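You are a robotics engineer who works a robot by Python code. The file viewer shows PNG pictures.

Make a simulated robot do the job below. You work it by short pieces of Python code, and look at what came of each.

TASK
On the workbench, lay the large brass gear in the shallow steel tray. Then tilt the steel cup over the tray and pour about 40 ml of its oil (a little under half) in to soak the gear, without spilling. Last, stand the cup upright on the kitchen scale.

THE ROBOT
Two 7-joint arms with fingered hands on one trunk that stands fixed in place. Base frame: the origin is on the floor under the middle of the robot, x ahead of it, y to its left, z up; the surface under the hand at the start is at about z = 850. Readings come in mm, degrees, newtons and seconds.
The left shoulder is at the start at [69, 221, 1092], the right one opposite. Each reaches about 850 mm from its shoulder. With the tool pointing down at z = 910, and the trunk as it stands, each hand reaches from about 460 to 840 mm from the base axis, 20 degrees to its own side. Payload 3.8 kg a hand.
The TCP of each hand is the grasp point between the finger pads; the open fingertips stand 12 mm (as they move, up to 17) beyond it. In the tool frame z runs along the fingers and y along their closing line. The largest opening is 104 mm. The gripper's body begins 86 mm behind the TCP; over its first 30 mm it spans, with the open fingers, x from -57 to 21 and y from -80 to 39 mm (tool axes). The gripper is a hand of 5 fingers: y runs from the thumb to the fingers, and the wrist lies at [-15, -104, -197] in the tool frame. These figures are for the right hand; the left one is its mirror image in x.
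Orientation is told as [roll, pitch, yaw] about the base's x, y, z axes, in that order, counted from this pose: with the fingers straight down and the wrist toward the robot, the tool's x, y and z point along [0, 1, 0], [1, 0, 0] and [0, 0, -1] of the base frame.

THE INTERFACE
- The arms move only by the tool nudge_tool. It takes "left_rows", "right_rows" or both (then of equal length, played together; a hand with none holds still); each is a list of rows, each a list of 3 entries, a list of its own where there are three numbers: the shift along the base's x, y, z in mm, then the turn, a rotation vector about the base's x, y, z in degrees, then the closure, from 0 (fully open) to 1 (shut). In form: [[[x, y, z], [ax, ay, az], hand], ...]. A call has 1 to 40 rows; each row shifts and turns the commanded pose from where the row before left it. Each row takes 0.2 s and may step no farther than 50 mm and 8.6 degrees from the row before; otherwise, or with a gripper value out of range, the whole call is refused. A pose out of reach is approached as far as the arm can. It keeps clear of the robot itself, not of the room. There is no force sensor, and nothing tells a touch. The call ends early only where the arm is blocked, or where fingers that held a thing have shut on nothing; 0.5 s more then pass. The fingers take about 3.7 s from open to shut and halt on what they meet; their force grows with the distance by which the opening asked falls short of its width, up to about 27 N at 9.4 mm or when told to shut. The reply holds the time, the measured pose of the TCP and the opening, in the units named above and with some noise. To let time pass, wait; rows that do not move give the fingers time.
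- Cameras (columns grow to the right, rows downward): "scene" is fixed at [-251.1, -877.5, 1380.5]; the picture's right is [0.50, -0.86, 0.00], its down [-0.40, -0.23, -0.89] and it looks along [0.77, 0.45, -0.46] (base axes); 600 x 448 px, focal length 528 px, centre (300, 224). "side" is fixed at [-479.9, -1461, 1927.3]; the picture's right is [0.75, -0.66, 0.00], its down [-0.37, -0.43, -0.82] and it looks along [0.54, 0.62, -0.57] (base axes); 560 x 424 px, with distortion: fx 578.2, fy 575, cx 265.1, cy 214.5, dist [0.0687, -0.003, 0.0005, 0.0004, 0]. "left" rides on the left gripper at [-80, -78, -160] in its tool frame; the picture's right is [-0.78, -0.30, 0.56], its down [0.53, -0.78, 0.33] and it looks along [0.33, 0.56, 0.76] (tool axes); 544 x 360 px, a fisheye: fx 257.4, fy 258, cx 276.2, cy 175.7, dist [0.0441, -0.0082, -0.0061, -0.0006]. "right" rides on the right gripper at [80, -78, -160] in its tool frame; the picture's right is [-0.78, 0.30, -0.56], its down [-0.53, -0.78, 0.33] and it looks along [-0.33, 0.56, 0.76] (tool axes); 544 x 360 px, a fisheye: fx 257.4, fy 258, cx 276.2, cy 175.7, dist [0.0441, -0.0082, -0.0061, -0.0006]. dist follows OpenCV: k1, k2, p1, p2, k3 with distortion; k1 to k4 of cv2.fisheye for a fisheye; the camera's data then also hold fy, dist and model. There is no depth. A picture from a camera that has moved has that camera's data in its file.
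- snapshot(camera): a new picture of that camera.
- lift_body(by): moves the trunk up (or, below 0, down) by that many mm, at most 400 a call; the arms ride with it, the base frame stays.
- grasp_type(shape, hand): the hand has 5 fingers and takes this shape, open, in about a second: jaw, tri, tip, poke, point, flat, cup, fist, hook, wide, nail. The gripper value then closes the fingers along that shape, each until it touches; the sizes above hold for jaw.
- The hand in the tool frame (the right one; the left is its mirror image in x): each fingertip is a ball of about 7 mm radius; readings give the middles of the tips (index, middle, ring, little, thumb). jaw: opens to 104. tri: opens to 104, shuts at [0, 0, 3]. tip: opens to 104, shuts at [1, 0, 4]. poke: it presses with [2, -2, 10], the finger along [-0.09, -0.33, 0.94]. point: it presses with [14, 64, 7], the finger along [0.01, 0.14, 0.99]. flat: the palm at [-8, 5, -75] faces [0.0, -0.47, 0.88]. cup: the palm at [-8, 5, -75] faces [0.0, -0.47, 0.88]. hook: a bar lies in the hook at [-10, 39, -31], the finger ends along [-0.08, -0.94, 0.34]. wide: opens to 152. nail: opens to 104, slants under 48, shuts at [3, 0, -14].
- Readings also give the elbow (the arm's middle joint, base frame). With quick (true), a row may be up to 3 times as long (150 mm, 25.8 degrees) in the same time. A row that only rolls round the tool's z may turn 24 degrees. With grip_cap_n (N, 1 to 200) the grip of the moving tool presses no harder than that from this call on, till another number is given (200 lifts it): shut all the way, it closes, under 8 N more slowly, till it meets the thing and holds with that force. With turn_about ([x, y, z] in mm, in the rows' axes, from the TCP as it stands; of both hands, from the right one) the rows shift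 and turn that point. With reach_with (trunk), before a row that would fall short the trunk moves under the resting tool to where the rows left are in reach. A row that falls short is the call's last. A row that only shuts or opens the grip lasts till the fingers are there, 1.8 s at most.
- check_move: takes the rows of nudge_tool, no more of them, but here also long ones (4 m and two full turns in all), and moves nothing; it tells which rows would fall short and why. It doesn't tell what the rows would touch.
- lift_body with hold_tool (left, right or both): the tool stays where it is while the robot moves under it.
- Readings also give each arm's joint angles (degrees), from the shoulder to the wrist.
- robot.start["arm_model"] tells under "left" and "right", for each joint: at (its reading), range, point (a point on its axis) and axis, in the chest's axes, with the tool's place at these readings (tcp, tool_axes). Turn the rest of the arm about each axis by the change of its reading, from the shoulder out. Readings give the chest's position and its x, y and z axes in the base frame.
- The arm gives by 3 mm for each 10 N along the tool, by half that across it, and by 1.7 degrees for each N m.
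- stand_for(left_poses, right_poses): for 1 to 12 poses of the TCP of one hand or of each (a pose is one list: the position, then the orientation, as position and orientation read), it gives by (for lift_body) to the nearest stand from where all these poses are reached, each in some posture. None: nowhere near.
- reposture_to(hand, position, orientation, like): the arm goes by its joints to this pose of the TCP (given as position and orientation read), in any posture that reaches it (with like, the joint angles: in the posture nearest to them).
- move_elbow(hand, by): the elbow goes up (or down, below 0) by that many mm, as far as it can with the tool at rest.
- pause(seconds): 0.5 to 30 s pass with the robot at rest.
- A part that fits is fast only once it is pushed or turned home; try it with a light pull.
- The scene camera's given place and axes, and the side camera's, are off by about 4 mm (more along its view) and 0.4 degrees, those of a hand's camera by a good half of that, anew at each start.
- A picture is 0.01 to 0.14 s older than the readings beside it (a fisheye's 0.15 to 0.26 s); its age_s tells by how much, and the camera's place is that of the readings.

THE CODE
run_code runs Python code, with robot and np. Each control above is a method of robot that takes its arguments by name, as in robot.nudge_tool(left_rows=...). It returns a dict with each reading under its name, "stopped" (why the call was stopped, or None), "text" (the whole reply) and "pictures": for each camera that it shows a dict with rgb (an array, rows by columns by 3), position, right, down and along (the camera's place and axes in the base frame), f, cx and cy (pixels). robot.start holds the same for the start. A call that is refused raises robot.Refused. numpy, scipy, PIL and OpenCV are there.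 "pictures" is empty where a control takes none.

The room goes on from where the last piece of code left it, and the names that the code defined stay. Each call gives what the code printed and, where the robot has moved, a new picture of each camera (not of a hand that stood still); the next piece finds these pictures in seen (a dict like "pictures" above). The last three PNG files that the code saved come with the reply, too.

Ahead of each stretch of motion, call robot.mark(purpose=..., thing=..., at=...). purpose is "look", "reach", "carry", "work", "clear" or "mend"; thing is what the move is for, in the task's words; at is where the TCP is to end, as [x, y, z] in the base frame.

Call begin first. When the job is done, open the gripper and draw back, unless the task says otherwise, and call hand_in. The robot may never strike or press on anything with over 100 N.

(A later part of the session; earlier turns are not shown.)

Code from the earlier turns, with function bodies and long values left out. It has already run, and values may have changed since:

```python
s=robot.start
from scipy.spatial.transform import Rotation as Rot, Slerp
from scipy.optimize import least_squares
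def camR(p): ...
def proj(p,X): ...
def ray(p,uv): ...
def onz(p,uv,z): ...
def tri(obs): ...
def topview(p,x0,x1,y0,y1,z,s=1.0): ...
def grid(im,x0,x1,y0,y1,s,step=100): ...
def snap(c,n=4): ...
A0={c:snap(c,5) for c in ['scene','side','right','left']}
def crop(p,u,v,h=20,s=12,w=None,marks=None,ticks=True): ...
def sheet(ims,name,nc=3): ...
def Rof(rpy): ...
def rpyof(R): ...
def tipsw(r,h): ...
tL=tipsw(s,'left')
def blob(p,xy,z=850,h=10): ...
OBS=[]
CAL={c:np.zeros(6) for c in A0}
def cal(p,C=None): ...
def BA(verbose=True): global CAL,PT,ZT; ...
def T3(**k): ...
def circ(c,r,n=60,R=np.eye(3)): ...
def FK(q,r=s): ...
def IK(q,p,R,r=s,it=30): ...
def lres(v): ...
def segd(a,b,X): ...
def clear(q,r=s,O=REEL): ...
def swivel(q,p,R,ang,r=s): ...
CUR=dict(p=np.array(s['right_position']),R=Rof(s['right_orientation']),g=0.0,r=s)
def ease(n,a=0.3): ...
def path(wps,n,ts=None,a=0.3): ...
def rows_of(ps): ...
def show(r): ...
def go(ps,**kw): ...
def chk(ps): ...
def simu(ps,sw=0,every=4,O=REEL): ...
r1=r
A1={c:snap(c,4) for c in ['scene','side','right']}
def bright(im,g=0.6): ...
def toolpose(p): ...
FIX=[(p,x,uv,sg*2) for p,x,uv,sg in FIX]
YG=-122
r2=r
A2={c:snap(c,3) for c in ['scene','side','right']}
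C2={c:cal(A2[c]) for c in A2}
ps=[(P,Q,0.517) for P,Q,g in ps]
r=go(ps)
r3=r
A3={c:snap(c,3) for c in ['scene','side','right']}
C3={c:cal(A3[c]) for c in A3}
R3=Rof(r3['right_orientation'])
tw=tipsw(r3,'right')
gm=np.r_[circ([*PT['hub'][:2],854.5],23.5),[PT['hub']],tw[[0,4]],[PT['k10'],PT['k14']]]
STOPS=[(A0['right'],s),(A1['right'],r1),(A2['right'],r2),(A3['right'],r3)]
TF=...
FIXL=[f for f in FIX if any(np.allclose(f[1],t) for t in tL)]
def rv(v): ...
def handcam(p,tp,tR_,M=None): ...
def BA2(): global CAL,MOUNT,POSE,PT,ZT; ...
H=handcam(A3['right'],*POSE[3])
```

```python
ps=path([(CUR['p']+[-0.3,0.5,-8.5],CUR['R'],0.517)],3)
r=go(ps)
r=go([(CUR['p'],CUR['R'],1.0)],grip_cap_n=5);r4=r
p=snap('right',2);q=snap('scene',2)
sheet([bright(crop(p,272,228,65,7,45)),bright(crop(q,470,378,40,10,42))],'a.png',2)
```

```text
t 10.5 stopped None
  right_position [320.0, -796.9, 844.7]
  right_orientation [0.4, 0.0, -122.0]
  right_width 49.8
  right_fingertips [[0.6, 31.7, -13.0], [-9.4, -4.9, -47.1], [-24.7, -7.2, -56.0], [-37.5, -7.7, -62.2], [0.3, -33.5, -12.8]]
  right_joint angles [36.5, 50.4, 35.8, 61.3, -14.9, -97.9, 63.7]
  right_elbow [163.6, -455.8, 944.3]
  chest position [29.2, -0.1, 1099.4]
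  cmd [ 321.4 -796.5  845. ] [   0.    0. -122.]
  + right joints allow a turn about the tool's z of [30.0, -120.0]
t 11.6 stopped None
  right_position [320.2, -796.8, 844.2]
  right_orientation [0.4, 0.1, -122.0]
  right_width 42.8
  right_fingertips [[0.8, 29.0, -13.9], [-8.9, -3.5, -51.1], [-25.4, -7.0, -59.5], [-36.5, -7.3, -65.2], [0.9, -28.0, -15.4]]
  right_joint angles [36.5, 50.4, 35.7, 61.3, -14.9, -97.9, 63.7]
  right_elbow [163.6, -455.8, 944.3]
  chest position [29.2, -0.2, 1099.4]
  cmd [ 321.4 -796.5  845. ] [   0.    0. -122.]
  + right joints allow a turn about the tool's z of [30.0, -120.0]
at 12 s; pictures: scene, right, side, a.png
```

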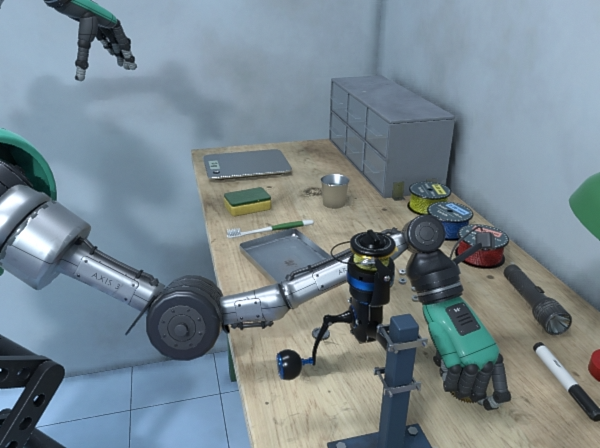

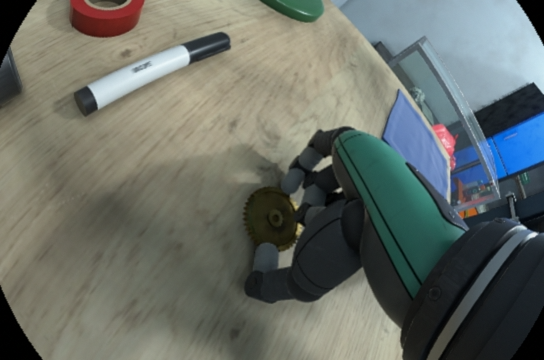

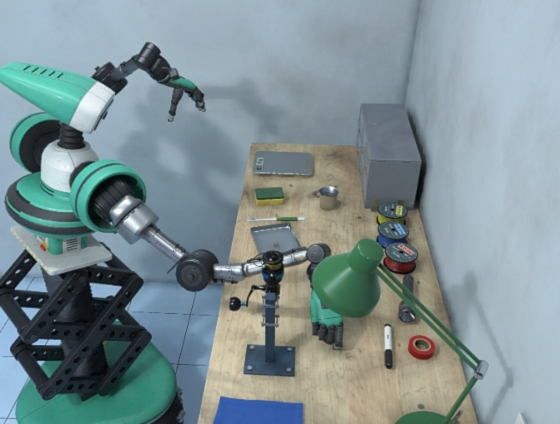

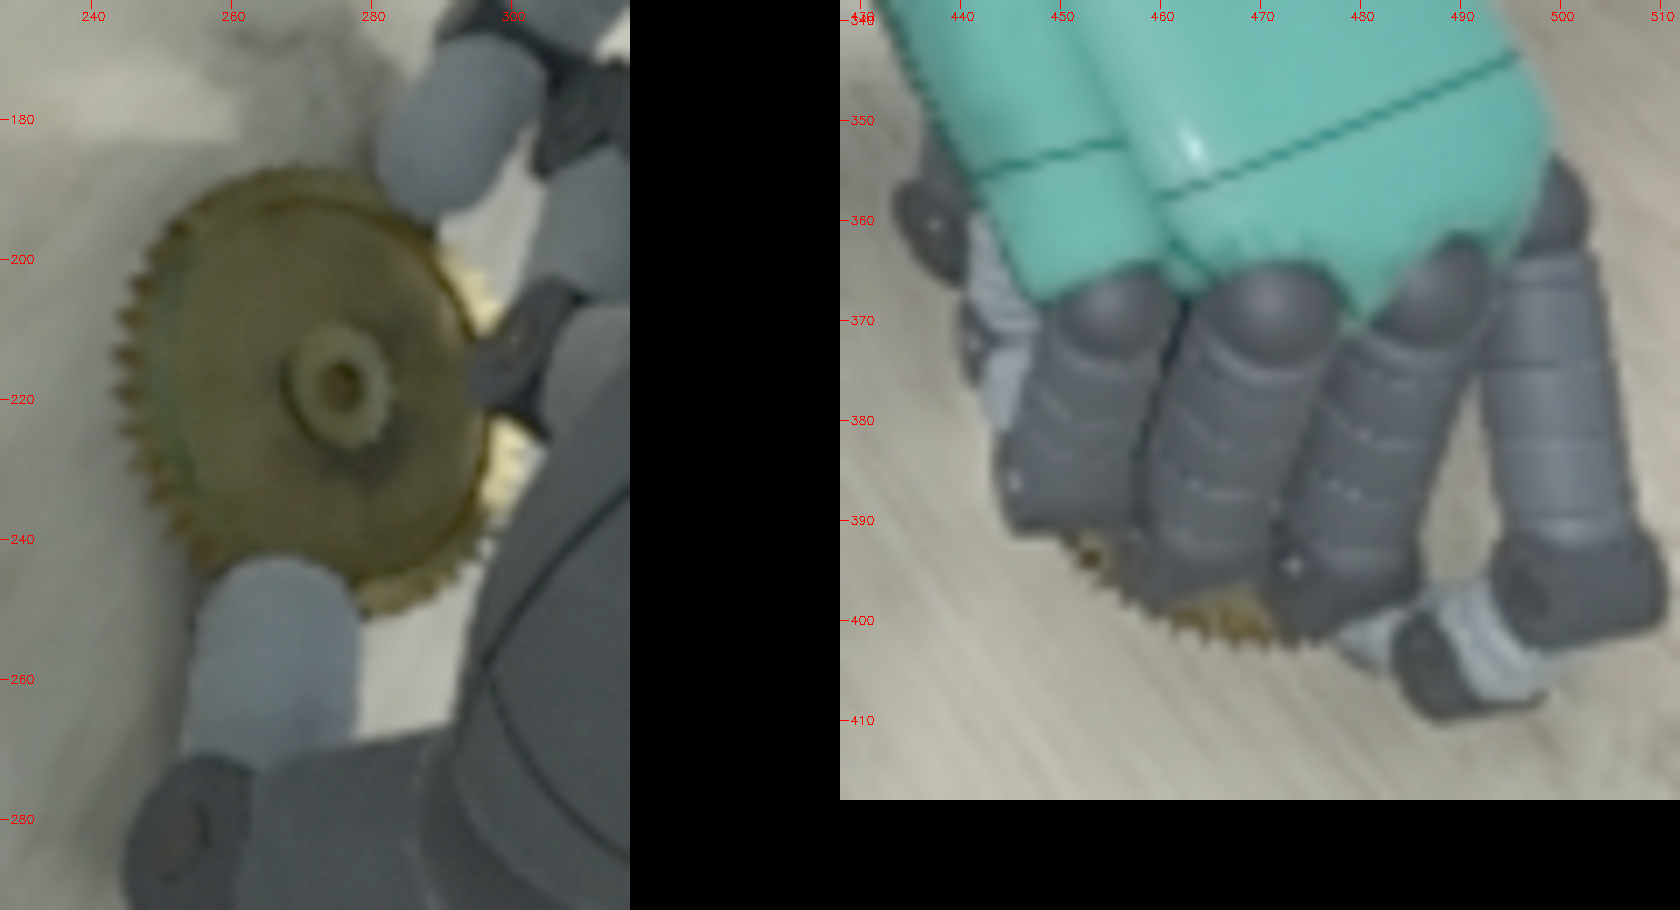

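```python
robot.mark(purpose='carry',thing='large brass gear',at=[466,-441,847])
p=CUR['p']
r=go([(p+[0,0,dz],CUR['R'],1.0) for dz in(4,12,20)]);r5=r
p=snap('right',2);q=snap('scene',2)
sheet([bright(crop(p,272,228,65,7,45)),bright(crop(q,470,378,40,10,42))],'a.png',2)
```

```text
t 12.6 stopped None
  right_position [320.7, -795.3, 863.7]
  right_orientation [0.4, 0.0, -121.9]
  right_width 42.1
  right_fingertips [[0.8, 29.0, -13.9], [-8.9, -3.0, -57.7], [-24.8, -6.2, -63.8], [-37.5, -6.2, -68.9], [2.6, -28.4, -15.2]]
  right_joint angles [37.9, 51.4, 35.1, 62.2, -14.9, -99.9, 62.6]
  right_elbow [164.1, -461.6, 948.5]
  chest position [29.3, -0.5, 1099.4]
  cmd [ 321.4 -796.5  865. ] [   0.    0. -122.]
  + right joints allow a turn about the tool's z of [30.0, -120.0]
at 13 s; pictures: scene, right, side, a.png
```

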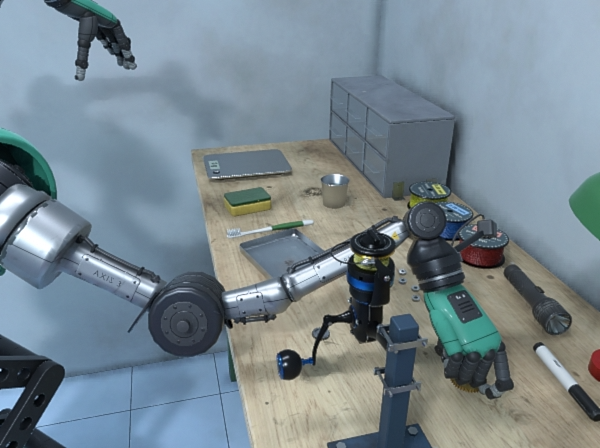

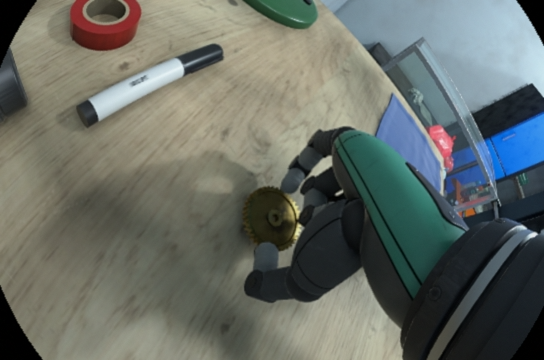

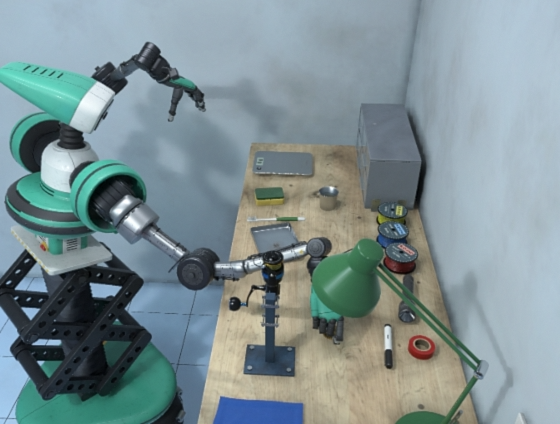

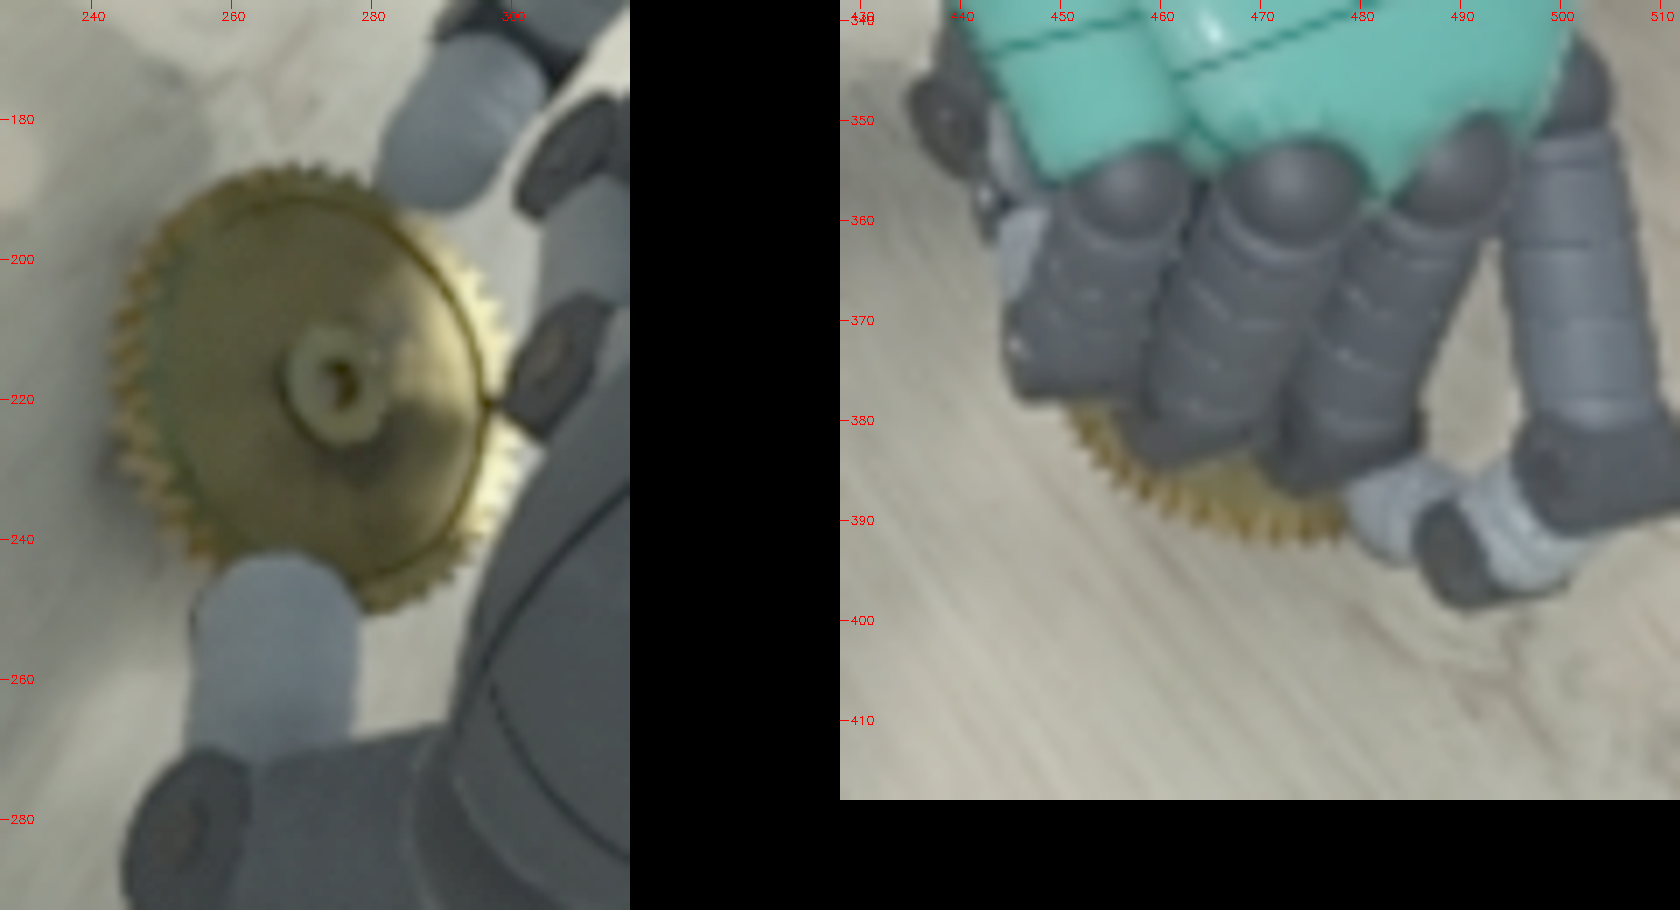

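```python
C0={c:cal(A0[c]) for c in A0};C0['right']=handcam(A0['right'],*POSE[0])
ims=[grid(topview(C0[c],350,600,-560,-290,867,2.5),350,600,-560,-290,2.5,50) for c in('right','scene','left')]
sheet(ims,'a.png',3)
e1=onz(C0['scene'],(745/3,1290/3),850);e2=onz(C0['left'],(900/3,476/3),850);print(e1,e2)
ed=(e2-e1)/np.linalg.norm(e2-e1);en=np.array([ed[1],-ed[0],0])
BENCH=np.array([e1+ed*a+en*b for a in range(-200,900,12) for b in range(0,200,15)])
ps=path([([385,-725,882],Rof([0,0,-113]),1),([445,-570,884],Rof([0,0,-104]),1),([466,-442,872],Rof([0,0,-100]),1)],14)
rr=rows_of(ps);print(max(np.linalg.norm(x[0]) for x in rr))
q=np.array(CUR['r']['right_joint angles'])
for P,Q,g in ps+[(np.array([466,-442,846.]),ps[-1][1],1)]:
    q,e=IK(q,P,Q);c=clear(q);b=clear(q,O=BENCH)
    print(P.round(0),q.round(0),round(e,1),FK(q)[2][3].round(0),int(min(c.values())),int(b['elbow']),int(b['fore1']))
```

```text
[ 115.97 -584.16  850.  ] [705.39   4.11 850.  ]
36.669911834171785
[ 326. -792.  867.] [  38.   51.   34.   63.  -15. -100.   62.] 0.0 [ 168. -459.  952.] 46 48 74
[ 341. -779.  871.] [  39.   50.   33.   65.  -15. -102.   62.] 0.0 [ 172. -455.  948.] 59 46 72
[ 361. -758.  877.] [  39.   48.   31.   69.  -15. -104.   61.] 0.0 [ 177. -449.  942.] 72 42 69
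[ 381. -731.  882.] [  39.   46.   29.   74.  -14. -107.   60.] 0.0 [ 182. -441.  934.] 79 37 64
[ 398. -701.  883.] [  38.   44.   27.   79.  -14. -109.   60.] 0.0 [ 184. -432.  923.] 87 33 55
[ 413. -669.  883.] [  38.   41.   25.   84.  -15. -112.   61.] 0.0 [ 187. -422.  913.] 98 32 48
[ 426. -635.  884.] [  38.   38.   23.   89.  -16. -115.   61.] 2.5 [ 193. -408.  903.] 116 33 40
[ 437. -600.  884.] [  40.   30.   24.   93.  -25. -115.   56.] 11.0 [ 212. -376.  888.] 137 36 31
[ 446. -565.  884.] [  43.   20.   26.   97.  -37. -115.   50.] 4.8 [ 234. -331.  875.] 158 40 31
[ 454. -530.  882.] [  45.   12.   25.  101.  -45. -115.   48.] 0.9 [ 246. -294.  869.] 183 52 40
[ 460. -496.  879.] [  45.    6.   24.  104.  -50. -115.   47.] 0.2 [ 249. -264.  864.] 208 68 52
[ 464. -468.  876.] [  44.    2.   22.  106.  -53. -115.   47.] 0.1 [ 249. -241.  860.] 231 82 62
[ 465. -449.  873.] [  43.   -1.   21.  107.  -56. -115.   47.] 0.0 [ 247. -225.  858.] 246 93 70
[ 466. -442.  872.] [  43.   -2.   21.  107.  -56. -115.   47.] 0.0 [ 246. -220.  857.] 251 97 73
[ 466. -442.  846.] [  40.   -3.   22.  107.  -55. -112.   50.] 0.0 [ 234. -214.  849.] 256 111 70
at 13 s; pictures: none, as the robot has not moved
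```

```python
for y1,y2,y3 in[(-100,-80,-70),(-95,-65,-50),(-90,-55,-35),(-85,-45,-27),(-120,-120,-117)]:
    ps=path([([385,-725,882],Rof([0,0,y1]),1),([450,-580,884],Rof([0,0,y2]),1),([466,-442,872],Rof([0,0,y3]),1)],16)
    q=np.array(CUR['r']['right_joint angles']);L=[]
    for P,Q,g in ps+[(np.array([466,-442,846.]),ps[-1][1],1)]:
        q,e=IK(q,P,Q);c=clear(q);b=clear(q,O=BENCH)
        L.append([q[5],-e,min(c.values()),b['elbow'],b['fore1']])
    print(y1,y2,y3,np.min(L,0),q.round(0),FK(q)[2][3].round(0))
```

```text
-100 -80 -70 [-115.    -10.31   45.02   35.69   36.01] [  26.   17.   15.  118.  -19. -112.   43.] [ 168. -311.  831.]
-95 -65 -50 [-109.14   -0.01   44.45   36.83   38.86] [  18.   27.   17.  122.    4. -105.   37.] [ 128. -361.  841.]
-90 -55 -35 [-103.6    -0.01   43.74   37.8    40.73] [ 16.  27.  22. 122.  14. -99.  23.] [ 114. -365.  841.]
-85 -45 -27 [-101.36   -0.02   43.17   38.55   42.6 ] [ 15.  28.  25. 122.  20. -97.  16.] [ 110. -367.  841.]
-120 -120 -117 [-115.     -8.32   45.98   31.55   40.28] [  48.   -9.   28.   99.  -69. -113.   61.] [ 264. -187.  874.]
at 13 s; pictures: none, as the robot has not moved
```

View /workdir/runs/start0/a.png

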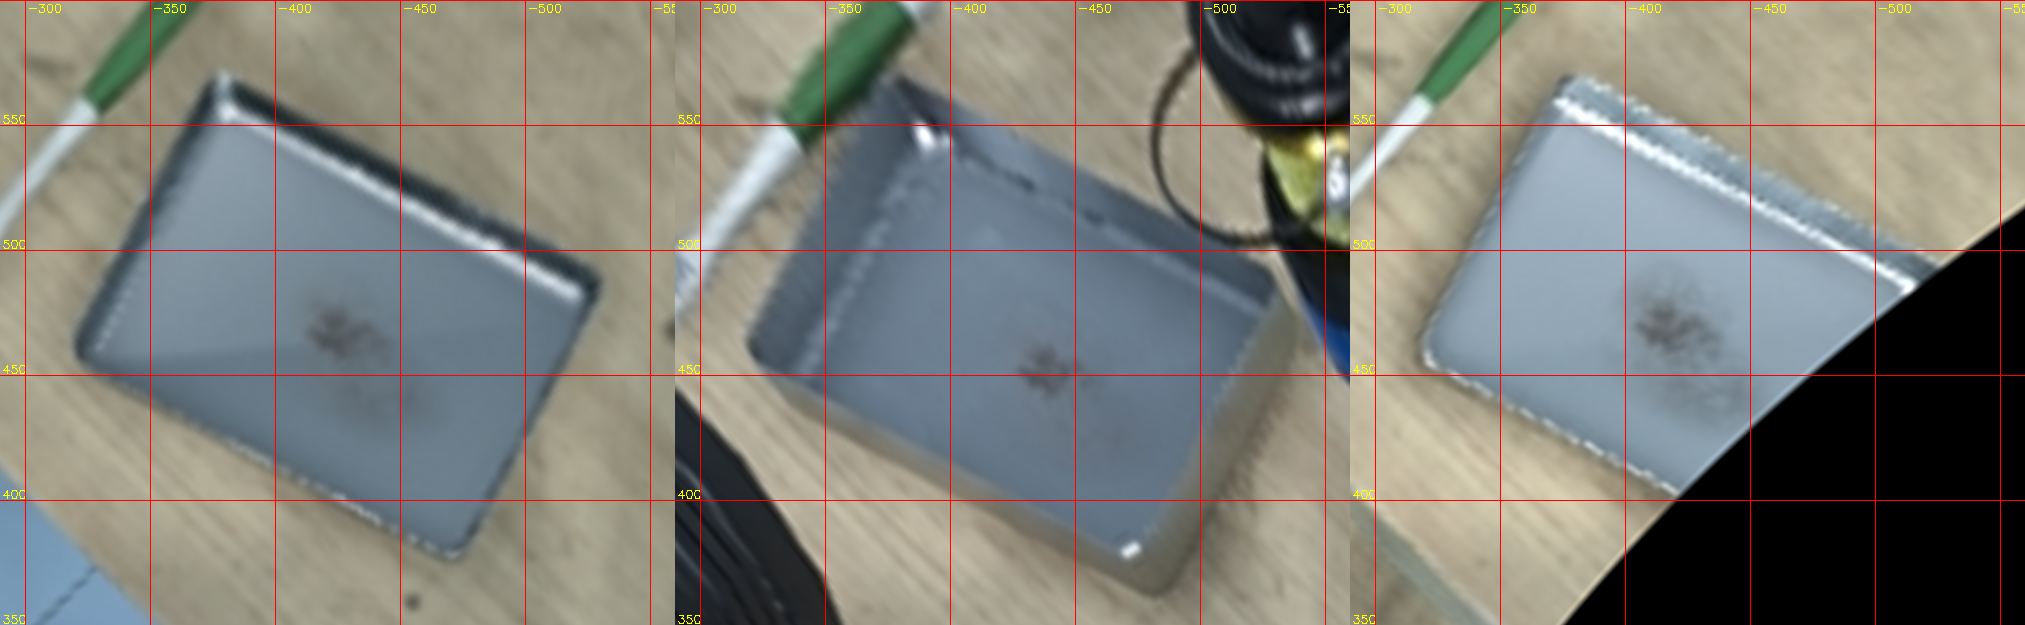

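```python
def Rcup(az,beta):
    b=np.radians(beta);z=np.array([np.cos(b),0,-np.sin(b)]);x=np.array([np.sin(b),0,np.cos(b)])
    return rv([0,0,az])@np.c_[x,np.cross(z,x),z]
def run(q,ps,tag):
    L=[]
    for P,Q,g in ps:
        q,e=IK(q,P,Q);c=clear(q);b=clear(q,O=BENCH)
        L.append([q[5],-abs(q[5])*-1,-e,min(c.values()),b['elbow'],b['fore1']])
    print(tag,np.min(L,0).round(0),q.round(0),FK(q)[2][3].round(0),FK(q)[2][5].round(0));return q
def seg(a,b,n=15):
    S=Slerp([0,1],Rot.from_matrix([a[1],b[1]]));return [(np.array(a[0])*(1-t)+np.array(b[0])*t,S(t).as_matrix(),0) for t in np.linspace(0,1,n)]
ps=path([([385,-725,882],Rof([0,0,-95]),1),([450,-580,884],Rof([0,0,-66]),1),([466,-442,872],Rof([0,0,-65]),1)],16)
qt=run(np.array(CUR['r']['right_joint angles']),ps+[(np.array([466,-442,846.]),ps[-1][1],1)],'tray')
for az in(0,15):
  for azp in(15,30):
    print('az',az,azp)
    W=[([466,-442,846],Rof([0,0,-65])),([475,-440,900],Rof([0,-10,-65])),([670,-385,935],Rcup(az,35)),([745,-376,891],Rcup(az,35)),([740,-376,930],Rcup(az,35)),([465,-450,925],Rcup(azp,35))]
    d=np.radians(azp+40);W+=[([468,-440,925],rv(50*np.array([-np.sin(d),np.cos(d),0]))@Rcup(azp,35)),W[-1],([820,-85,945],Rcup(38,35)),([820,-85,911],Rcup(38,35))]
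    q=qt
    for i in range(len(W)-1): q=run(q,seg(W[i],W[i+1]),'  %d'%i)
```

```text
tray [-115.  100.   -4.   44.   37.   39.] [  23.   26.   12.  119.   -7. -112.   48.] [ 148. -353.  842.] [ 408. -354. 1043.]
az 0 15
  0 [-114.  112.   -0.  185.   55.   55.] [  27.   29.    7.  123.  -12. -114.   48.] [ 163. -367.  856.] [ 403. -322. 1076.]
  1 [-114.   77.   -0.  185.   55.   56.] [ 39.   9.   3. 102. -28. -77.  98.] [ 229. -267.  850.] [ 500. -281. 1036.]
  2 [-77.  66.  -0. 288.  54.  38.] [ 48.   7.   0.  79. -33. -66. 107.] [ 266. -258.  877.] [ 575. -272.  992.]
  3 [-70.  66.  -0. 298.  51.  38.] [ 51.   7.   1.  82. -32. -70. 103.] [ 275. -259.  885.] [ 570. -272. 1031.]
  4 [-75.  70.  -0. 198.  51.  48.] [  1.  13.  37. 139.  16. -73.  75.] [  38. -305.  813.] [ 274. -393. 1026.]
  5 [-94.  73.  -0. 171.  94.  95.] [  6.  37.  10. 138. -16. -94.  64.] [  75. -400.  860.] [ 334. -301. 1038.]
  6 [-94.  73.  -0. 171.  94.  95.] [  0.  14.  37. 139.  16. -73.  75.] [  38. -306.  813.] [ 274. -393. 1026.]
  7 [-76.  55.  -0. 198.  65.  76.] [ 65.  -4. -15.  61. -13. -55.  91.] [ 321. -192.  942.] [ 622. -107. 1046.]
  8 [-55.  51.  -0. 373.  86.  94.] [ 63.  -4. -16.  59. -14. -51.  93.] [ 314. -193.  931.] [ 622. -108. 1012.]
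az 0 30
  0 [-114.  112.   -0.  185.   55.   55.] [  27.   29.    7.  123.  -12. -114.   48.] [ 163. -367.  856.] [ 403. -322. 1076.]
  1 [-114.   77.   -0.  185.   55.   56.] [ 39.   9.   3. 102. -28. -77.  98.] [ 229. -267.  850.] [ 500. -281. 1036.]
  2 [-77.  66.  -0. 288.  54.  38.] [ 48.   7.   0.  79. -33. -66. 107.] [ 266. -258.  877.] [ 575. -272.  992.]
  3 [-70.  66.  -0. 298.  51.  38.] [ 51.   7.   1.  82. -32. -70. 103.] [ 275. -259.  885.] [ 570. -272. 1031.]
  4 [-72.  70.  -0. 150.  51.  46.] [ -1.  18.  45. 133.  39. -70.  60.] [  31. -333.  824.] [ 265. -445. 1026.]
  5 [-77.  70.  -0. 150. 131. 113.] [ -5.  35.  24. 141.  -0. -77.  55.] [  30. -400.  863.] [ 303. -341. 1038.]
  6 [-77.  70.  -0. 150. 131. 113.] [ -1.  18.  45. 133.  40. -70.  60.] [  30. -333.  824.] [ 265. -445. 1026.]
  7 [-72.  55.  -0. 150.  60.  66.] [ 65.  -4. -16.  61. -12. -55.  92.] [ 321. -194.  942.] [ 622. -107. 1046.]
  8 [-55.  51.  -0. 372.  86.  94.] [ 63.  -4. -16.  59. -14. -51.  94.] [ 314. -194.  931.] [ 622. -108. 1012.]
az 15 15
  0 [-114.  112.   -0.  185.   55.   55.] [  27.   29.    7.  123.  -12. -114.   48.] [ 163. -367.  856.] [ 403. -322. 1076.]
  1 [-114.   70.   -0.  185.   55.   50.] [ 37.   9.  11. 105. -11. -70.  80.] [ 217. -274.  844.] [ 479. -328. 1036.]
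  2 [-70.  57.  -0. 282.  58.  30.] [ 45.   8.   8.  83. -16. -57.  86.] [ 254. -265.  867.] [ 554. -319.  992.]
  3 [-63.  57.  -0. 288.  52.  30.] [ 48.   8.   8.  87. -15. -63.  84.] [ 263. -268.  876.] [ 549. -319. 1031.]
  4 [-74.  63.  -0. 197.  52.  42.] [  4.   8.  38. 139.  14. -74.  69.] [  56. -281.  805.] [ 274. -393. 1026.]
  5 [-92.  74.  -0. 197. 107. 100.] [  7.  30.  11. 138. -20. -92.  58.] [  80. -372.  841.] [ 334. -301. 1038.]
  6 [-92.  74.  -0. 197. 107. 100.] [  4.   9.  38. 139.  14. -74.  69.] [  56. -282.  806.] [ 274. -393. 1026.]
  7 [-76.  54.  -0. 197.  79.  87.] [ 65.  -7. -10.  61. -16. -54.  88.] [ 318. -179.  940.] [ 622. -107. 1046.]
  8 [-54.  50.  -0. 383.  91.  99.] [ 62.  -7. -11.  59. -17. -50.  90.] [ 311. -180.  930.] [ 622. -107. 1012.]
az 15 30
  0 [-114.  112.   -0.  185.   55.   55.] [  27.   29.    7.  123.  -12. -114.   48.] [ 163. -367.  856.] [ 403. -322. 1076.]
  1 [-114.   70.   -0.  185.   55.   50.] [ 37.   9.  11. 105. -11. -70.  80.] [ 217. -274.  844.] [ 479. -328. 1036.]
  2 [-70.  57.  -0. 282.  58.  30.] [ 45.   8.   8.  83. -16. -57.  86.] [ 254. -265.  867.] [ 554. -319.  992.]
  3 [-63.  57.  -0. 288.  52.  30.] [ 48.   8.   8.  87. -15. -63.  84.] [ 263. -268.  876.] [ 549. -319. 1031.]
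  4 [-74.  63.  -0. 149.  52.  40.] [  4.  14.  46. 133.  38. -74.  55.] [  51. -312.  814.] [ 265. -445. 1026.]
  5 [-77.  74.  -0. 149. 139. 115.] [ -2.  29.  24. 141.  -2. -77.  48.] [  39. -375.  844.] [ 303. -341. 1038.]
  6 [-77.  74.  -0. 149. 139. 115.] [  4.  14.  46. 133.  38. -74.  55.] [  51. -312.  814.] [ 265. -445. 1026.]
  7 [-74.  54.  -0. 149.  74.  76.] [ 65.  -7. -11.  61. -16. -54.  88.] [ 318. -180.  941.] [ 622. -107. 1046.]
  8 [-54.  50.  -0. 382.  90.  98.] [ 62.  -7. -11.  59. -17. -50.  90.] [ 311. -181.  930.] [ 622. -107. 1012.]
at 13 s; pictures: none, as the robot has not moved
```

```python
ps=path([([388,-728,880],Rof([0,0,-93]),1),([448,-585,884],Rof([0,0,-62]),1),([466,-460,880],Rof([0,0,-58]),1),([469,-436,860],Rof([0,0,-58]),1)],19)
rr=rows_of(ps);ms,mr=max(np.linalg.norm(x[0]) for x in rr),max(np.linalg.norm(x[1]) for x in rr);print(ms,mr)
run(np.array(CUR['r']['right_joint angles']),ps,'carry')
print(np.array([p[0] for p in ps]))
r=go(ps);r6=r
A6={c:snap(c,3) for c in ['scene','side','right','left']}
sheet([bright(crop(A6['right'],270,215,130,4,120)),bright(crop(A6['scene'],290,255,50,8,60))],'a.png',2)
```

```text
30.400329398119457 7.176275774608204
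carry [-112.   99.   -0.   44.   37.   40.] [  23.   27.   13.  121.   -2. -111.   43.] [ 148. -361.  846.] [ 401. -355. 1057.]
[[ 323.98 -794.7   865.69]
 [ 331.45 -789.2   867.68]
 [ 342.95 -779.77  870.72]
 [ 357.15 -766.35  874.31]
 [ 372.37 -749.33  877.65]
 [ 386.86 -729.73  879.89]
 [ 400.33 -707.61  881.12]
 [ 413.48 -682.33  882.18]
 [ 425.7  -654.95  883.03]
 [ 436.38 -626.49  883.64]
 [ 444.92 -598.02  883.96]
 [ 450.98 -569.97  883.96]
 [ 455.79 -540.45  883.62]
 [ 459.78 -510.64  882.85]
 [ 463.08 -483.58  881.66]
 [ 465.73 -462.09  880.18]
 [ 467.61 -447.41  872.57]
 [ 468.66 -438.86  863.13]
 [ 469.   -436.    860.  ]]
t 14.6 stopped stopped in row 8 (right hand): the held thing left the tool; the commanded pose is now the measured one
  right_position [409.1, -687.6, 882.4]
  right_orientation [0.0, -0.3, -80.7]
  right_width 25.6
  right_fingertips [[2.9, 18.9, -13.6], [-9.3, -3.8, -48.2], [-24.8, -6.6, -54.7], [-35.1, -8.7, -61.8], [1.8, -21.0, -14.9]]
  right_joint angles [27.6, 42.7, 34.5, 90.7, 0.6, -99.7, 38.4]
  right_elbow [147.7, -430.4, 903.7]
  chest position [29.3, -0.5, 1099.3]
  cmd [ 469. -436.  860.] [  0.   0. -58.]
  + right joints allow a turn about the tool's z of [90.0, -120.0]
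  + stopped in row 8 (right hand) the held thing left the tool; the commanded pose is now the measured one
at 15 s; pictures: scene, right, side, a.png
```

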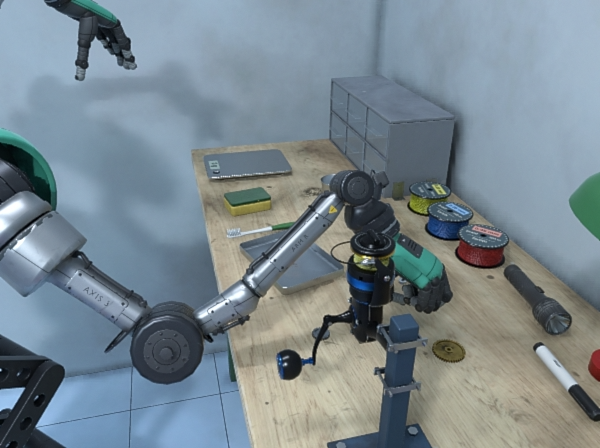

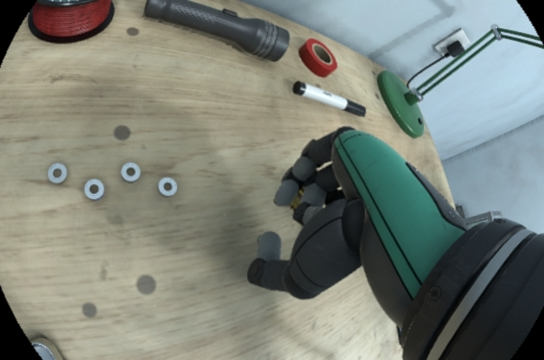

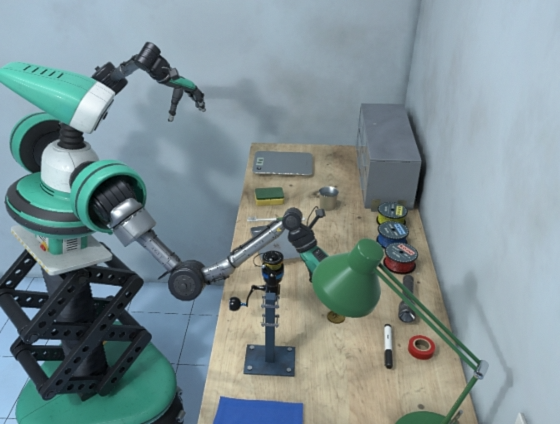

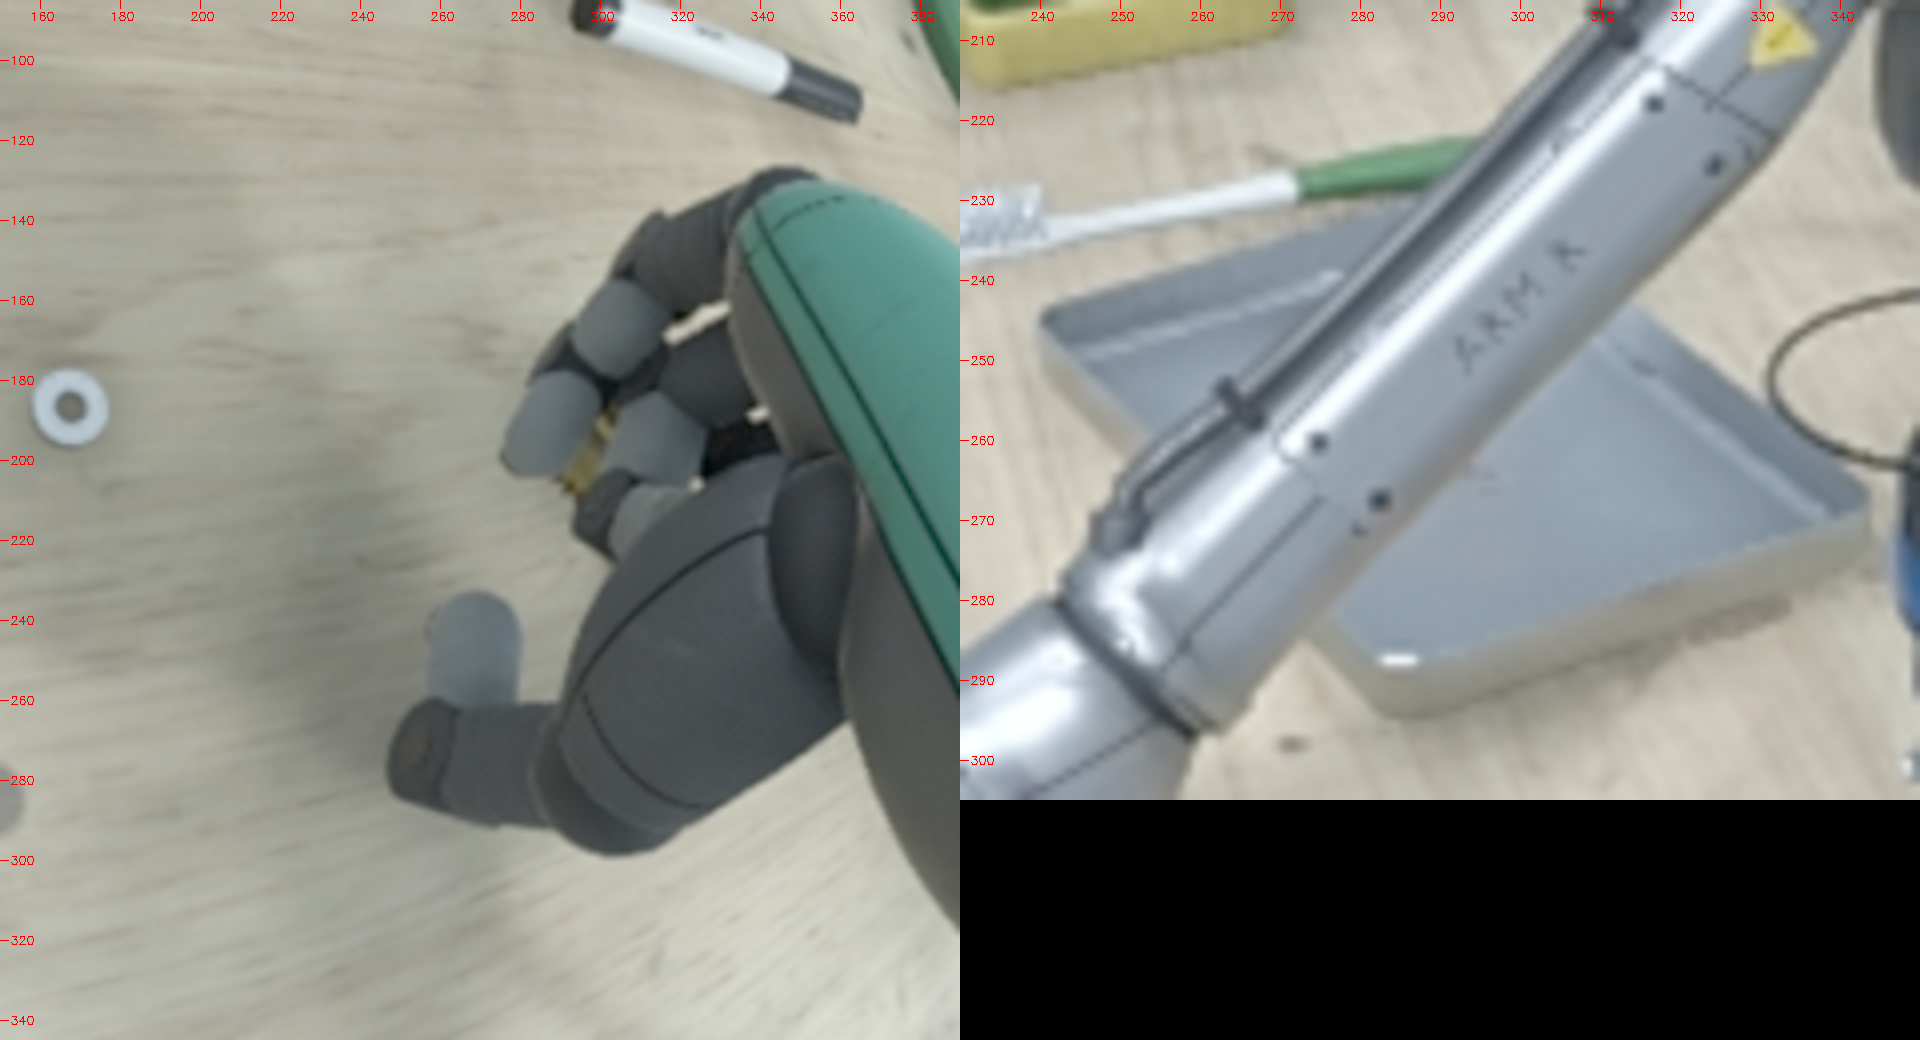

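```python
CUR.update(p=np.array(r6['right_position']),R=Rof(r6['right_orientation']),g=1.0)
def go(ps,**kw):
    r=robot.nudge_tool(right_rows=rows_of(ps),**kw)
    CUR.update(p=ps[-1][0],R=ps[-1][1],g=ps[-1][2],r=r)
    if r['stopped']: CUR.update(p=np.array(r['right_position']),R=Rof(r['right_orientation']))
    show(r);return r
C6={c:cal(A6[c]) for c in A6}
G2=onz(C6['scene'],(449,350.5),854.8);print(G2)
gm=np.r_[circ([*G2[:2],854],24),circ([*G2[:2],850],24),[G2]]
sheet([crop(C6['scene'],449,350,25,16,25,proj(C6['scene'],gm)),bright(crop(C6['scene'],418,295,33,12,33,proj(C6['scene'],tipsw(r6,'right'))))],'a.png',2)
HT=handcam(A6['right'],np.zeros(3),np.eye(3))
for z in(-8,-9,-10,-11): print(onz(HT,(275.6,218.2),z),onz(HT,(275.2,217.9),z))
```

```text
[ 381.75 -756.16  854.8 ]
[ 0.11  1.49 -8.  ] [ 0.49  1.53 -8.  ]
[ 0.63  0.97 -9.  ] [ 1.01  1.01 -9.  ]
[  1.15   0.45 -10.  ] [  1.53   0.48 -10.  ]
[  1.67  -0.08 -11.  ] [  2.05  -0.04 -11.  ]
at 15 s; pictures: a.png
```

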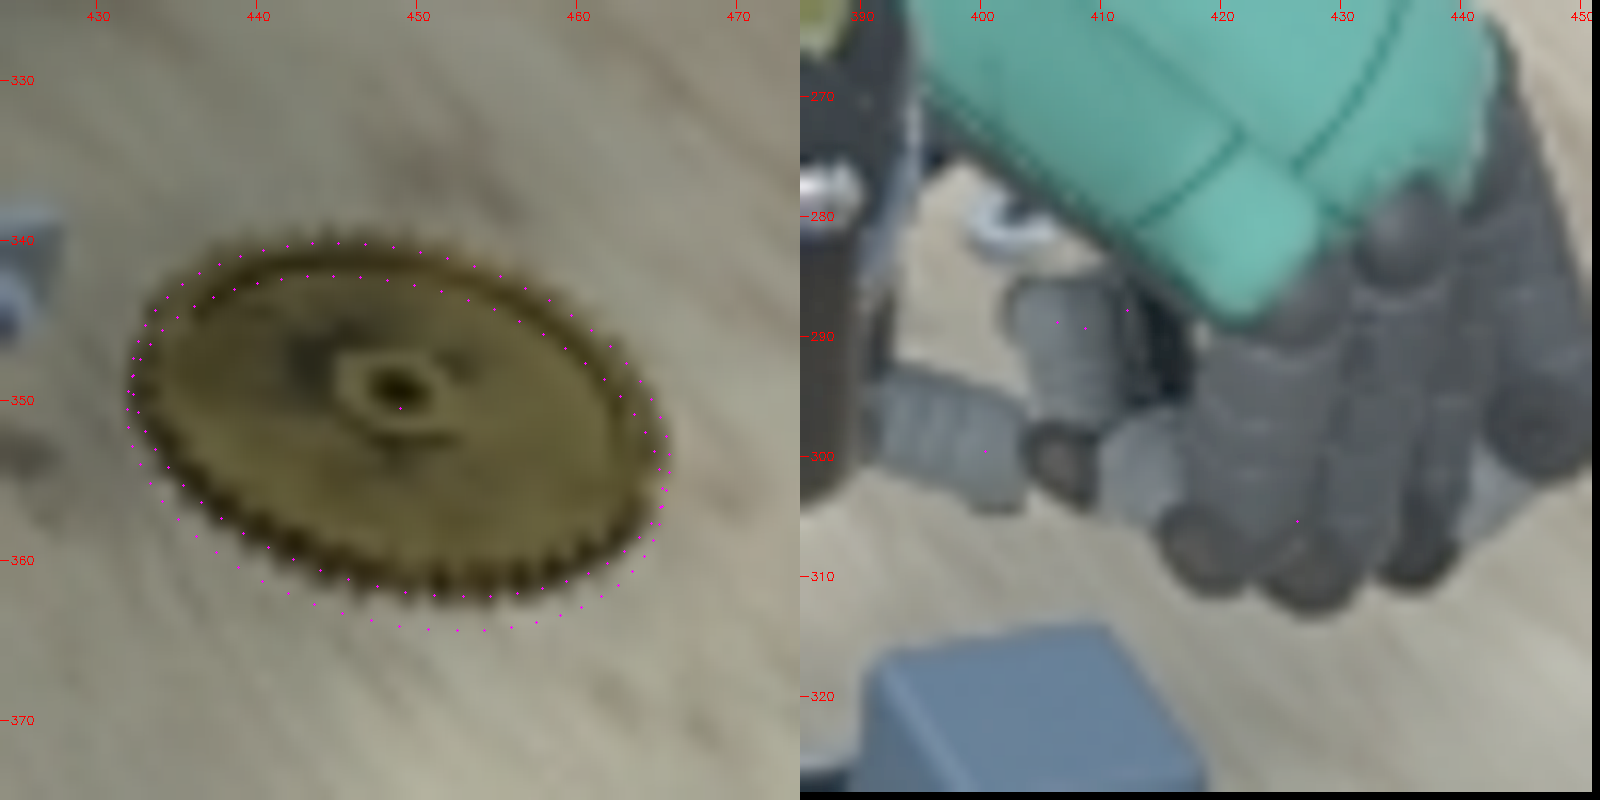

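```python
G2=onz(C6['scene'],(448.9,349.3),854.8);print(G2)
robot.mark(purpose='mend',thing='large brass gear',at=[385,-756,859])
r=robot.grasp_type(shape='tri',hand='right');CUR.update(g=0.0,r=r);show(r)
RG=Rof([0,0,-82])
ps=path([(np.r_[G2[:2],872]+RG[:,0]*1.5,RG,0.43)],8)
ps=[(P,Q,0.43) for P,Q,g in ps]
simu(ps,0,8)
r=go(ps);r7=r
A7={c:snap(c,3) for c in ['scene','side','right']};C7={c:cal(A7[c]) for c in A7}
tw=tipsw(r7,'right')
sheet([bright(crop(A7['right'],272,228,70,8,55,proj(HT,r7['right_fingertips']))),bright(crop(C7['scene'],450,340,40,10,48,proj(C7['scene'],tw)))],'a.png',2)
```

```text
[ 384.26 -755.26  854.8 ]
t 15.8 stopped None
  right_position [409.0, -688.0, 882.3]
  right_orientation [-0.1, -0.1, -80.9]
  right_width 94.3
  right_fingertips [[7.8, 57.0, 2.5], [-10.9, 52.2, 5.5], [-24.8, -6.6, -54.7], [-35.1, -8.7, -61.8], [2.1, -56.7, 1.4]]
  right_joint angles [27.7, 42.7, 34.6, 90.6, 0.7, -99.7, 38.4]
  right_elbow [147.7, -430.4, 903.7]
  chest position [29.4, -0.5, 1099.2]
  cmd [ 409.1 -687.6  882.4] [ -0.   -0.3 -80.7]
7 0 [ 386. -755.  872.] [ 29.  48.  38.  78.   3. -91.  34.] 0.0 [ 144. -450.  923.] wrist 50
t 17.8 stopped None
  right_position [387.8, -754.2, 871.5]
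  right_orientation [0.0, 0.2, -82.3]
  right_width 59.7
  right_fingertips [[9.5, 36.2, 4.3], [-8.5, 36.3, 3.4], [-24.8, -6.6, -54.7], [-35.1, -8.7, -61.8], [-0.3, -38.4, 3.4]]
  right_joint angles [29.4, 47.5, 38.3, 77.7, 2.2, -91.5, 34.0]
  right_elbow [145.8, -449.4, 923.0]
  chest position [29.4, -0.5, 1099.2]
  cmd [ 385.75 -755.05  872.  ] [  0.   0. -82.]
  + right joints allow a turn about the tool's z of [70.0, -90.0]
at 18 s; pictures: scene, right, side, a.png
```

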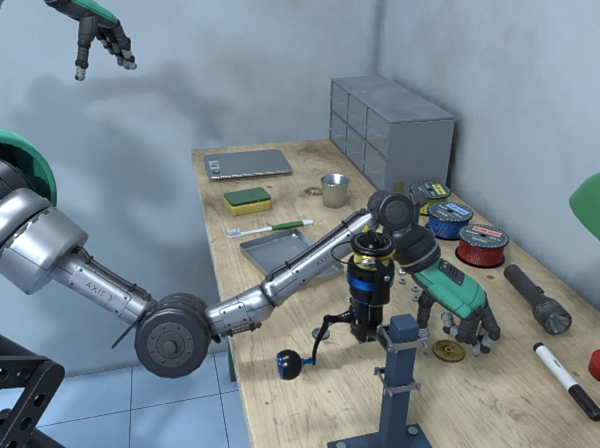

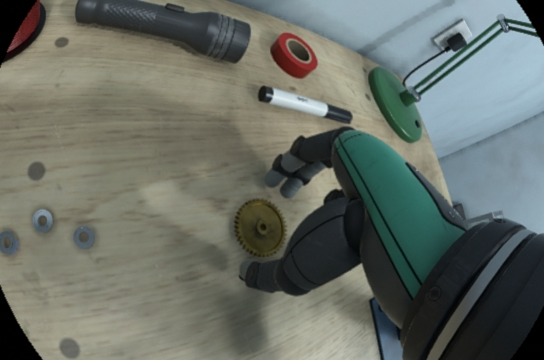

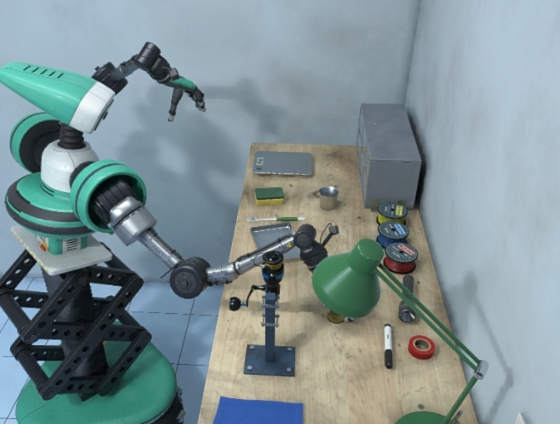

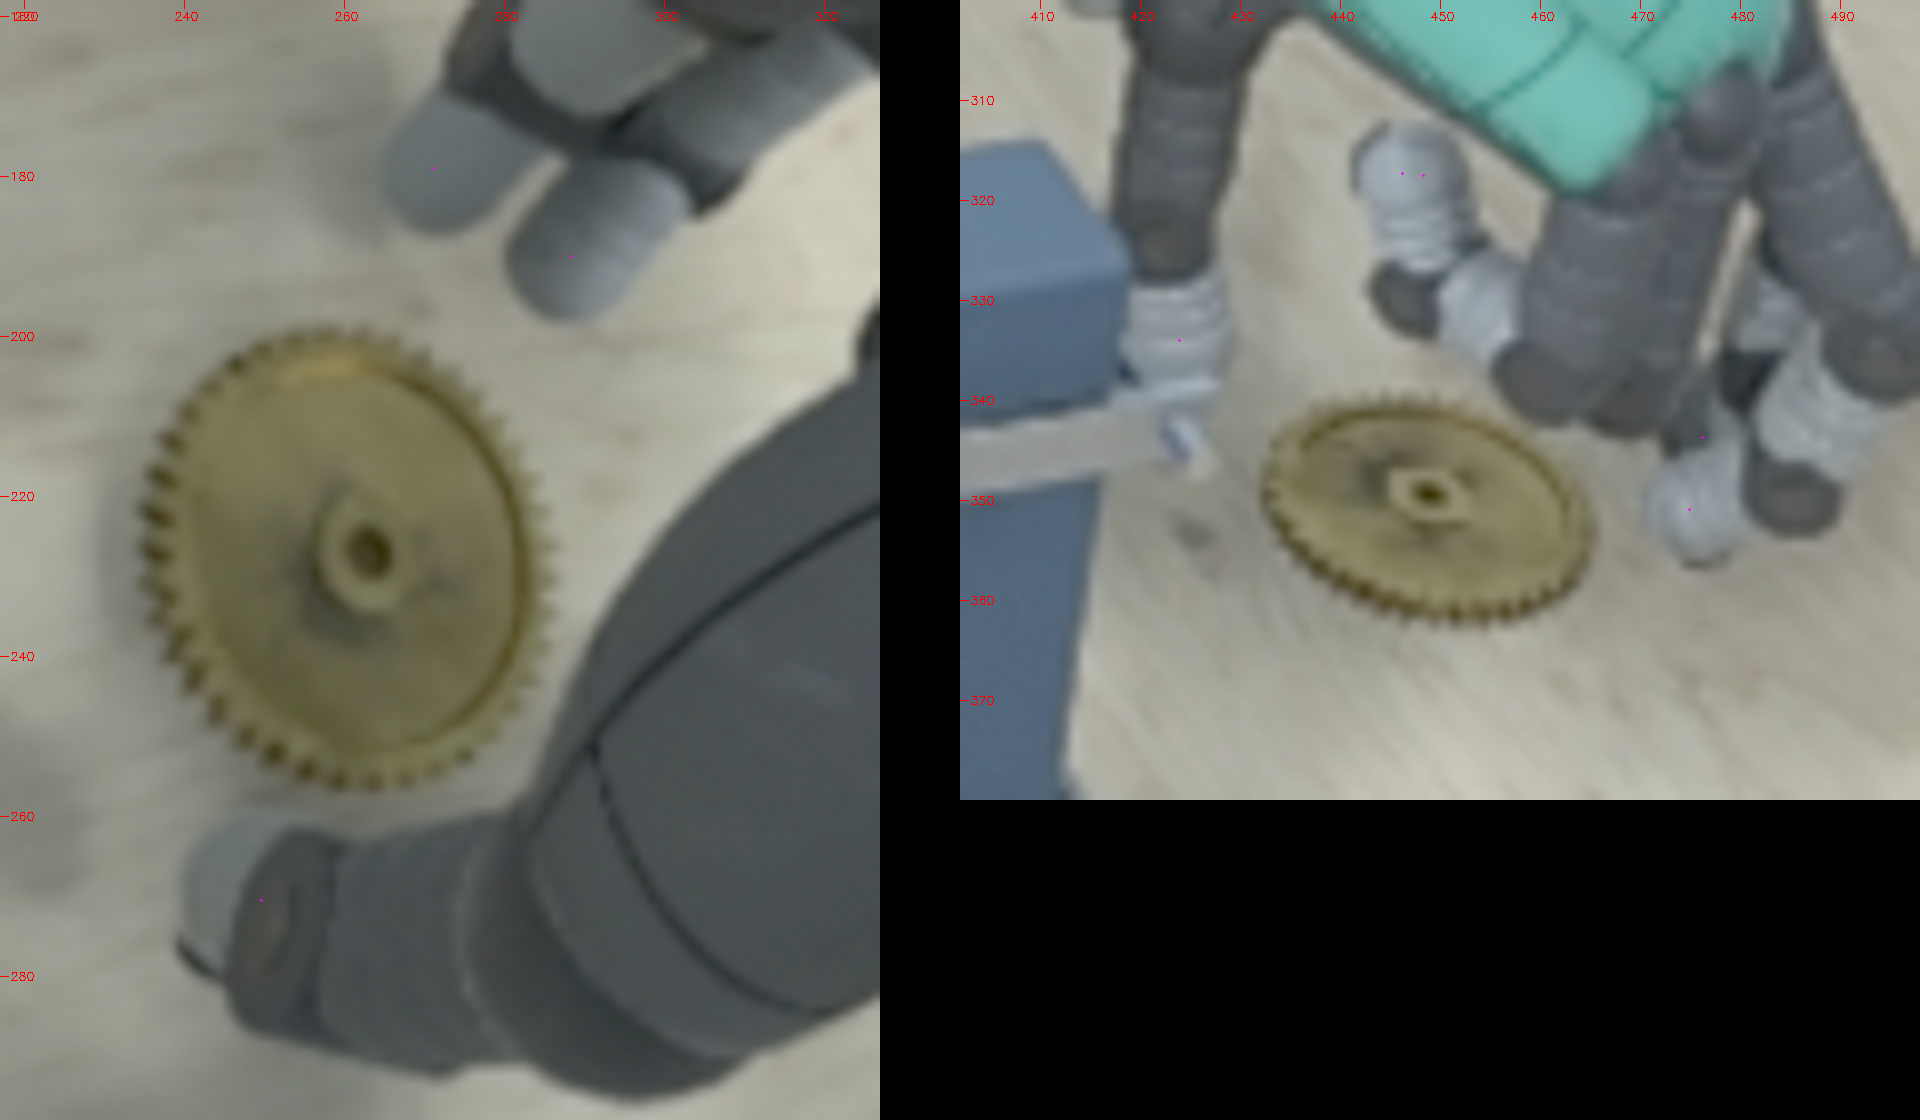

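```python
STOPS+=[(A6['right'],r6),(A7['right'],r7)]
for A,r_ in((A6,r6),(A7,r7)):
    H=handcam(A['right'],np.array(r_['right_position']),Rof(r_['right_orientation']))
    for k in['k4','k5','k7']+(['k6'] if A is A6 else []): OBS.append((A['right'],k,blob(H,PT[k][:2]),0.35))
OBS+=[(A7['right'],'hub2',np.array([263.1,226.9]),0.3),(A7['scene'],'hub2',np.array([448.9,349.3]),0.3)]
TF+=[(A7['right'],5,0,(271.8,180.5),1),(A7['right'],5,1,(288,190.3),1),(A7['right'],5,4,(249.8,269.6),1),(A7['scene'],5,1,(475.5,351.7),0.6),(A7['scene'],5,4,(423.6,334),0.8)]
BA2()
hg=POSE[5][1].T@(PT['hub2']-POSE[5][0]);print(PT['hub2'],hg)
print(POSE[5][0]+np.array(r7['right_fingertips'])@POSE[5][1].T)
```

```text
code5:10: RuntimeWarning: invalid value encountered in scalar divide
  c=np.array([c[0]+h-(w*rr).sum()/w.sum()/4,c[1]+h-(w*cc).sum()/w.sum()/4])
Traceback (most recent call last):
  File "code30", line 5, in <module>
    for k in['k4','k5','k7']+(['k6'] if A is A6 else []): OBS.append((A['right'],k,blob(H,PT[k][:2]),0.35))
                                                                                   ~~~~^^^^^^^^^^^^^
  File "code5", line 5, in blob
    im=topview(p,c[0]-h,c[0]+h,c[1]-h,c[1]+h,z,4).astype(float).mean(2)
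       ~~~~~~~^^^^^^^^^^^^^^^^^^^^^^^^^^^^^^^^^^^
  File "code2", line 65, in topview
    xs=np.arange(x1,x0,-1/s);ys=np.arange(y1,y0,-1/s)
ValueError: arange: cannot compute length
at 18 s; pictures: none, as the robot has not moved
```

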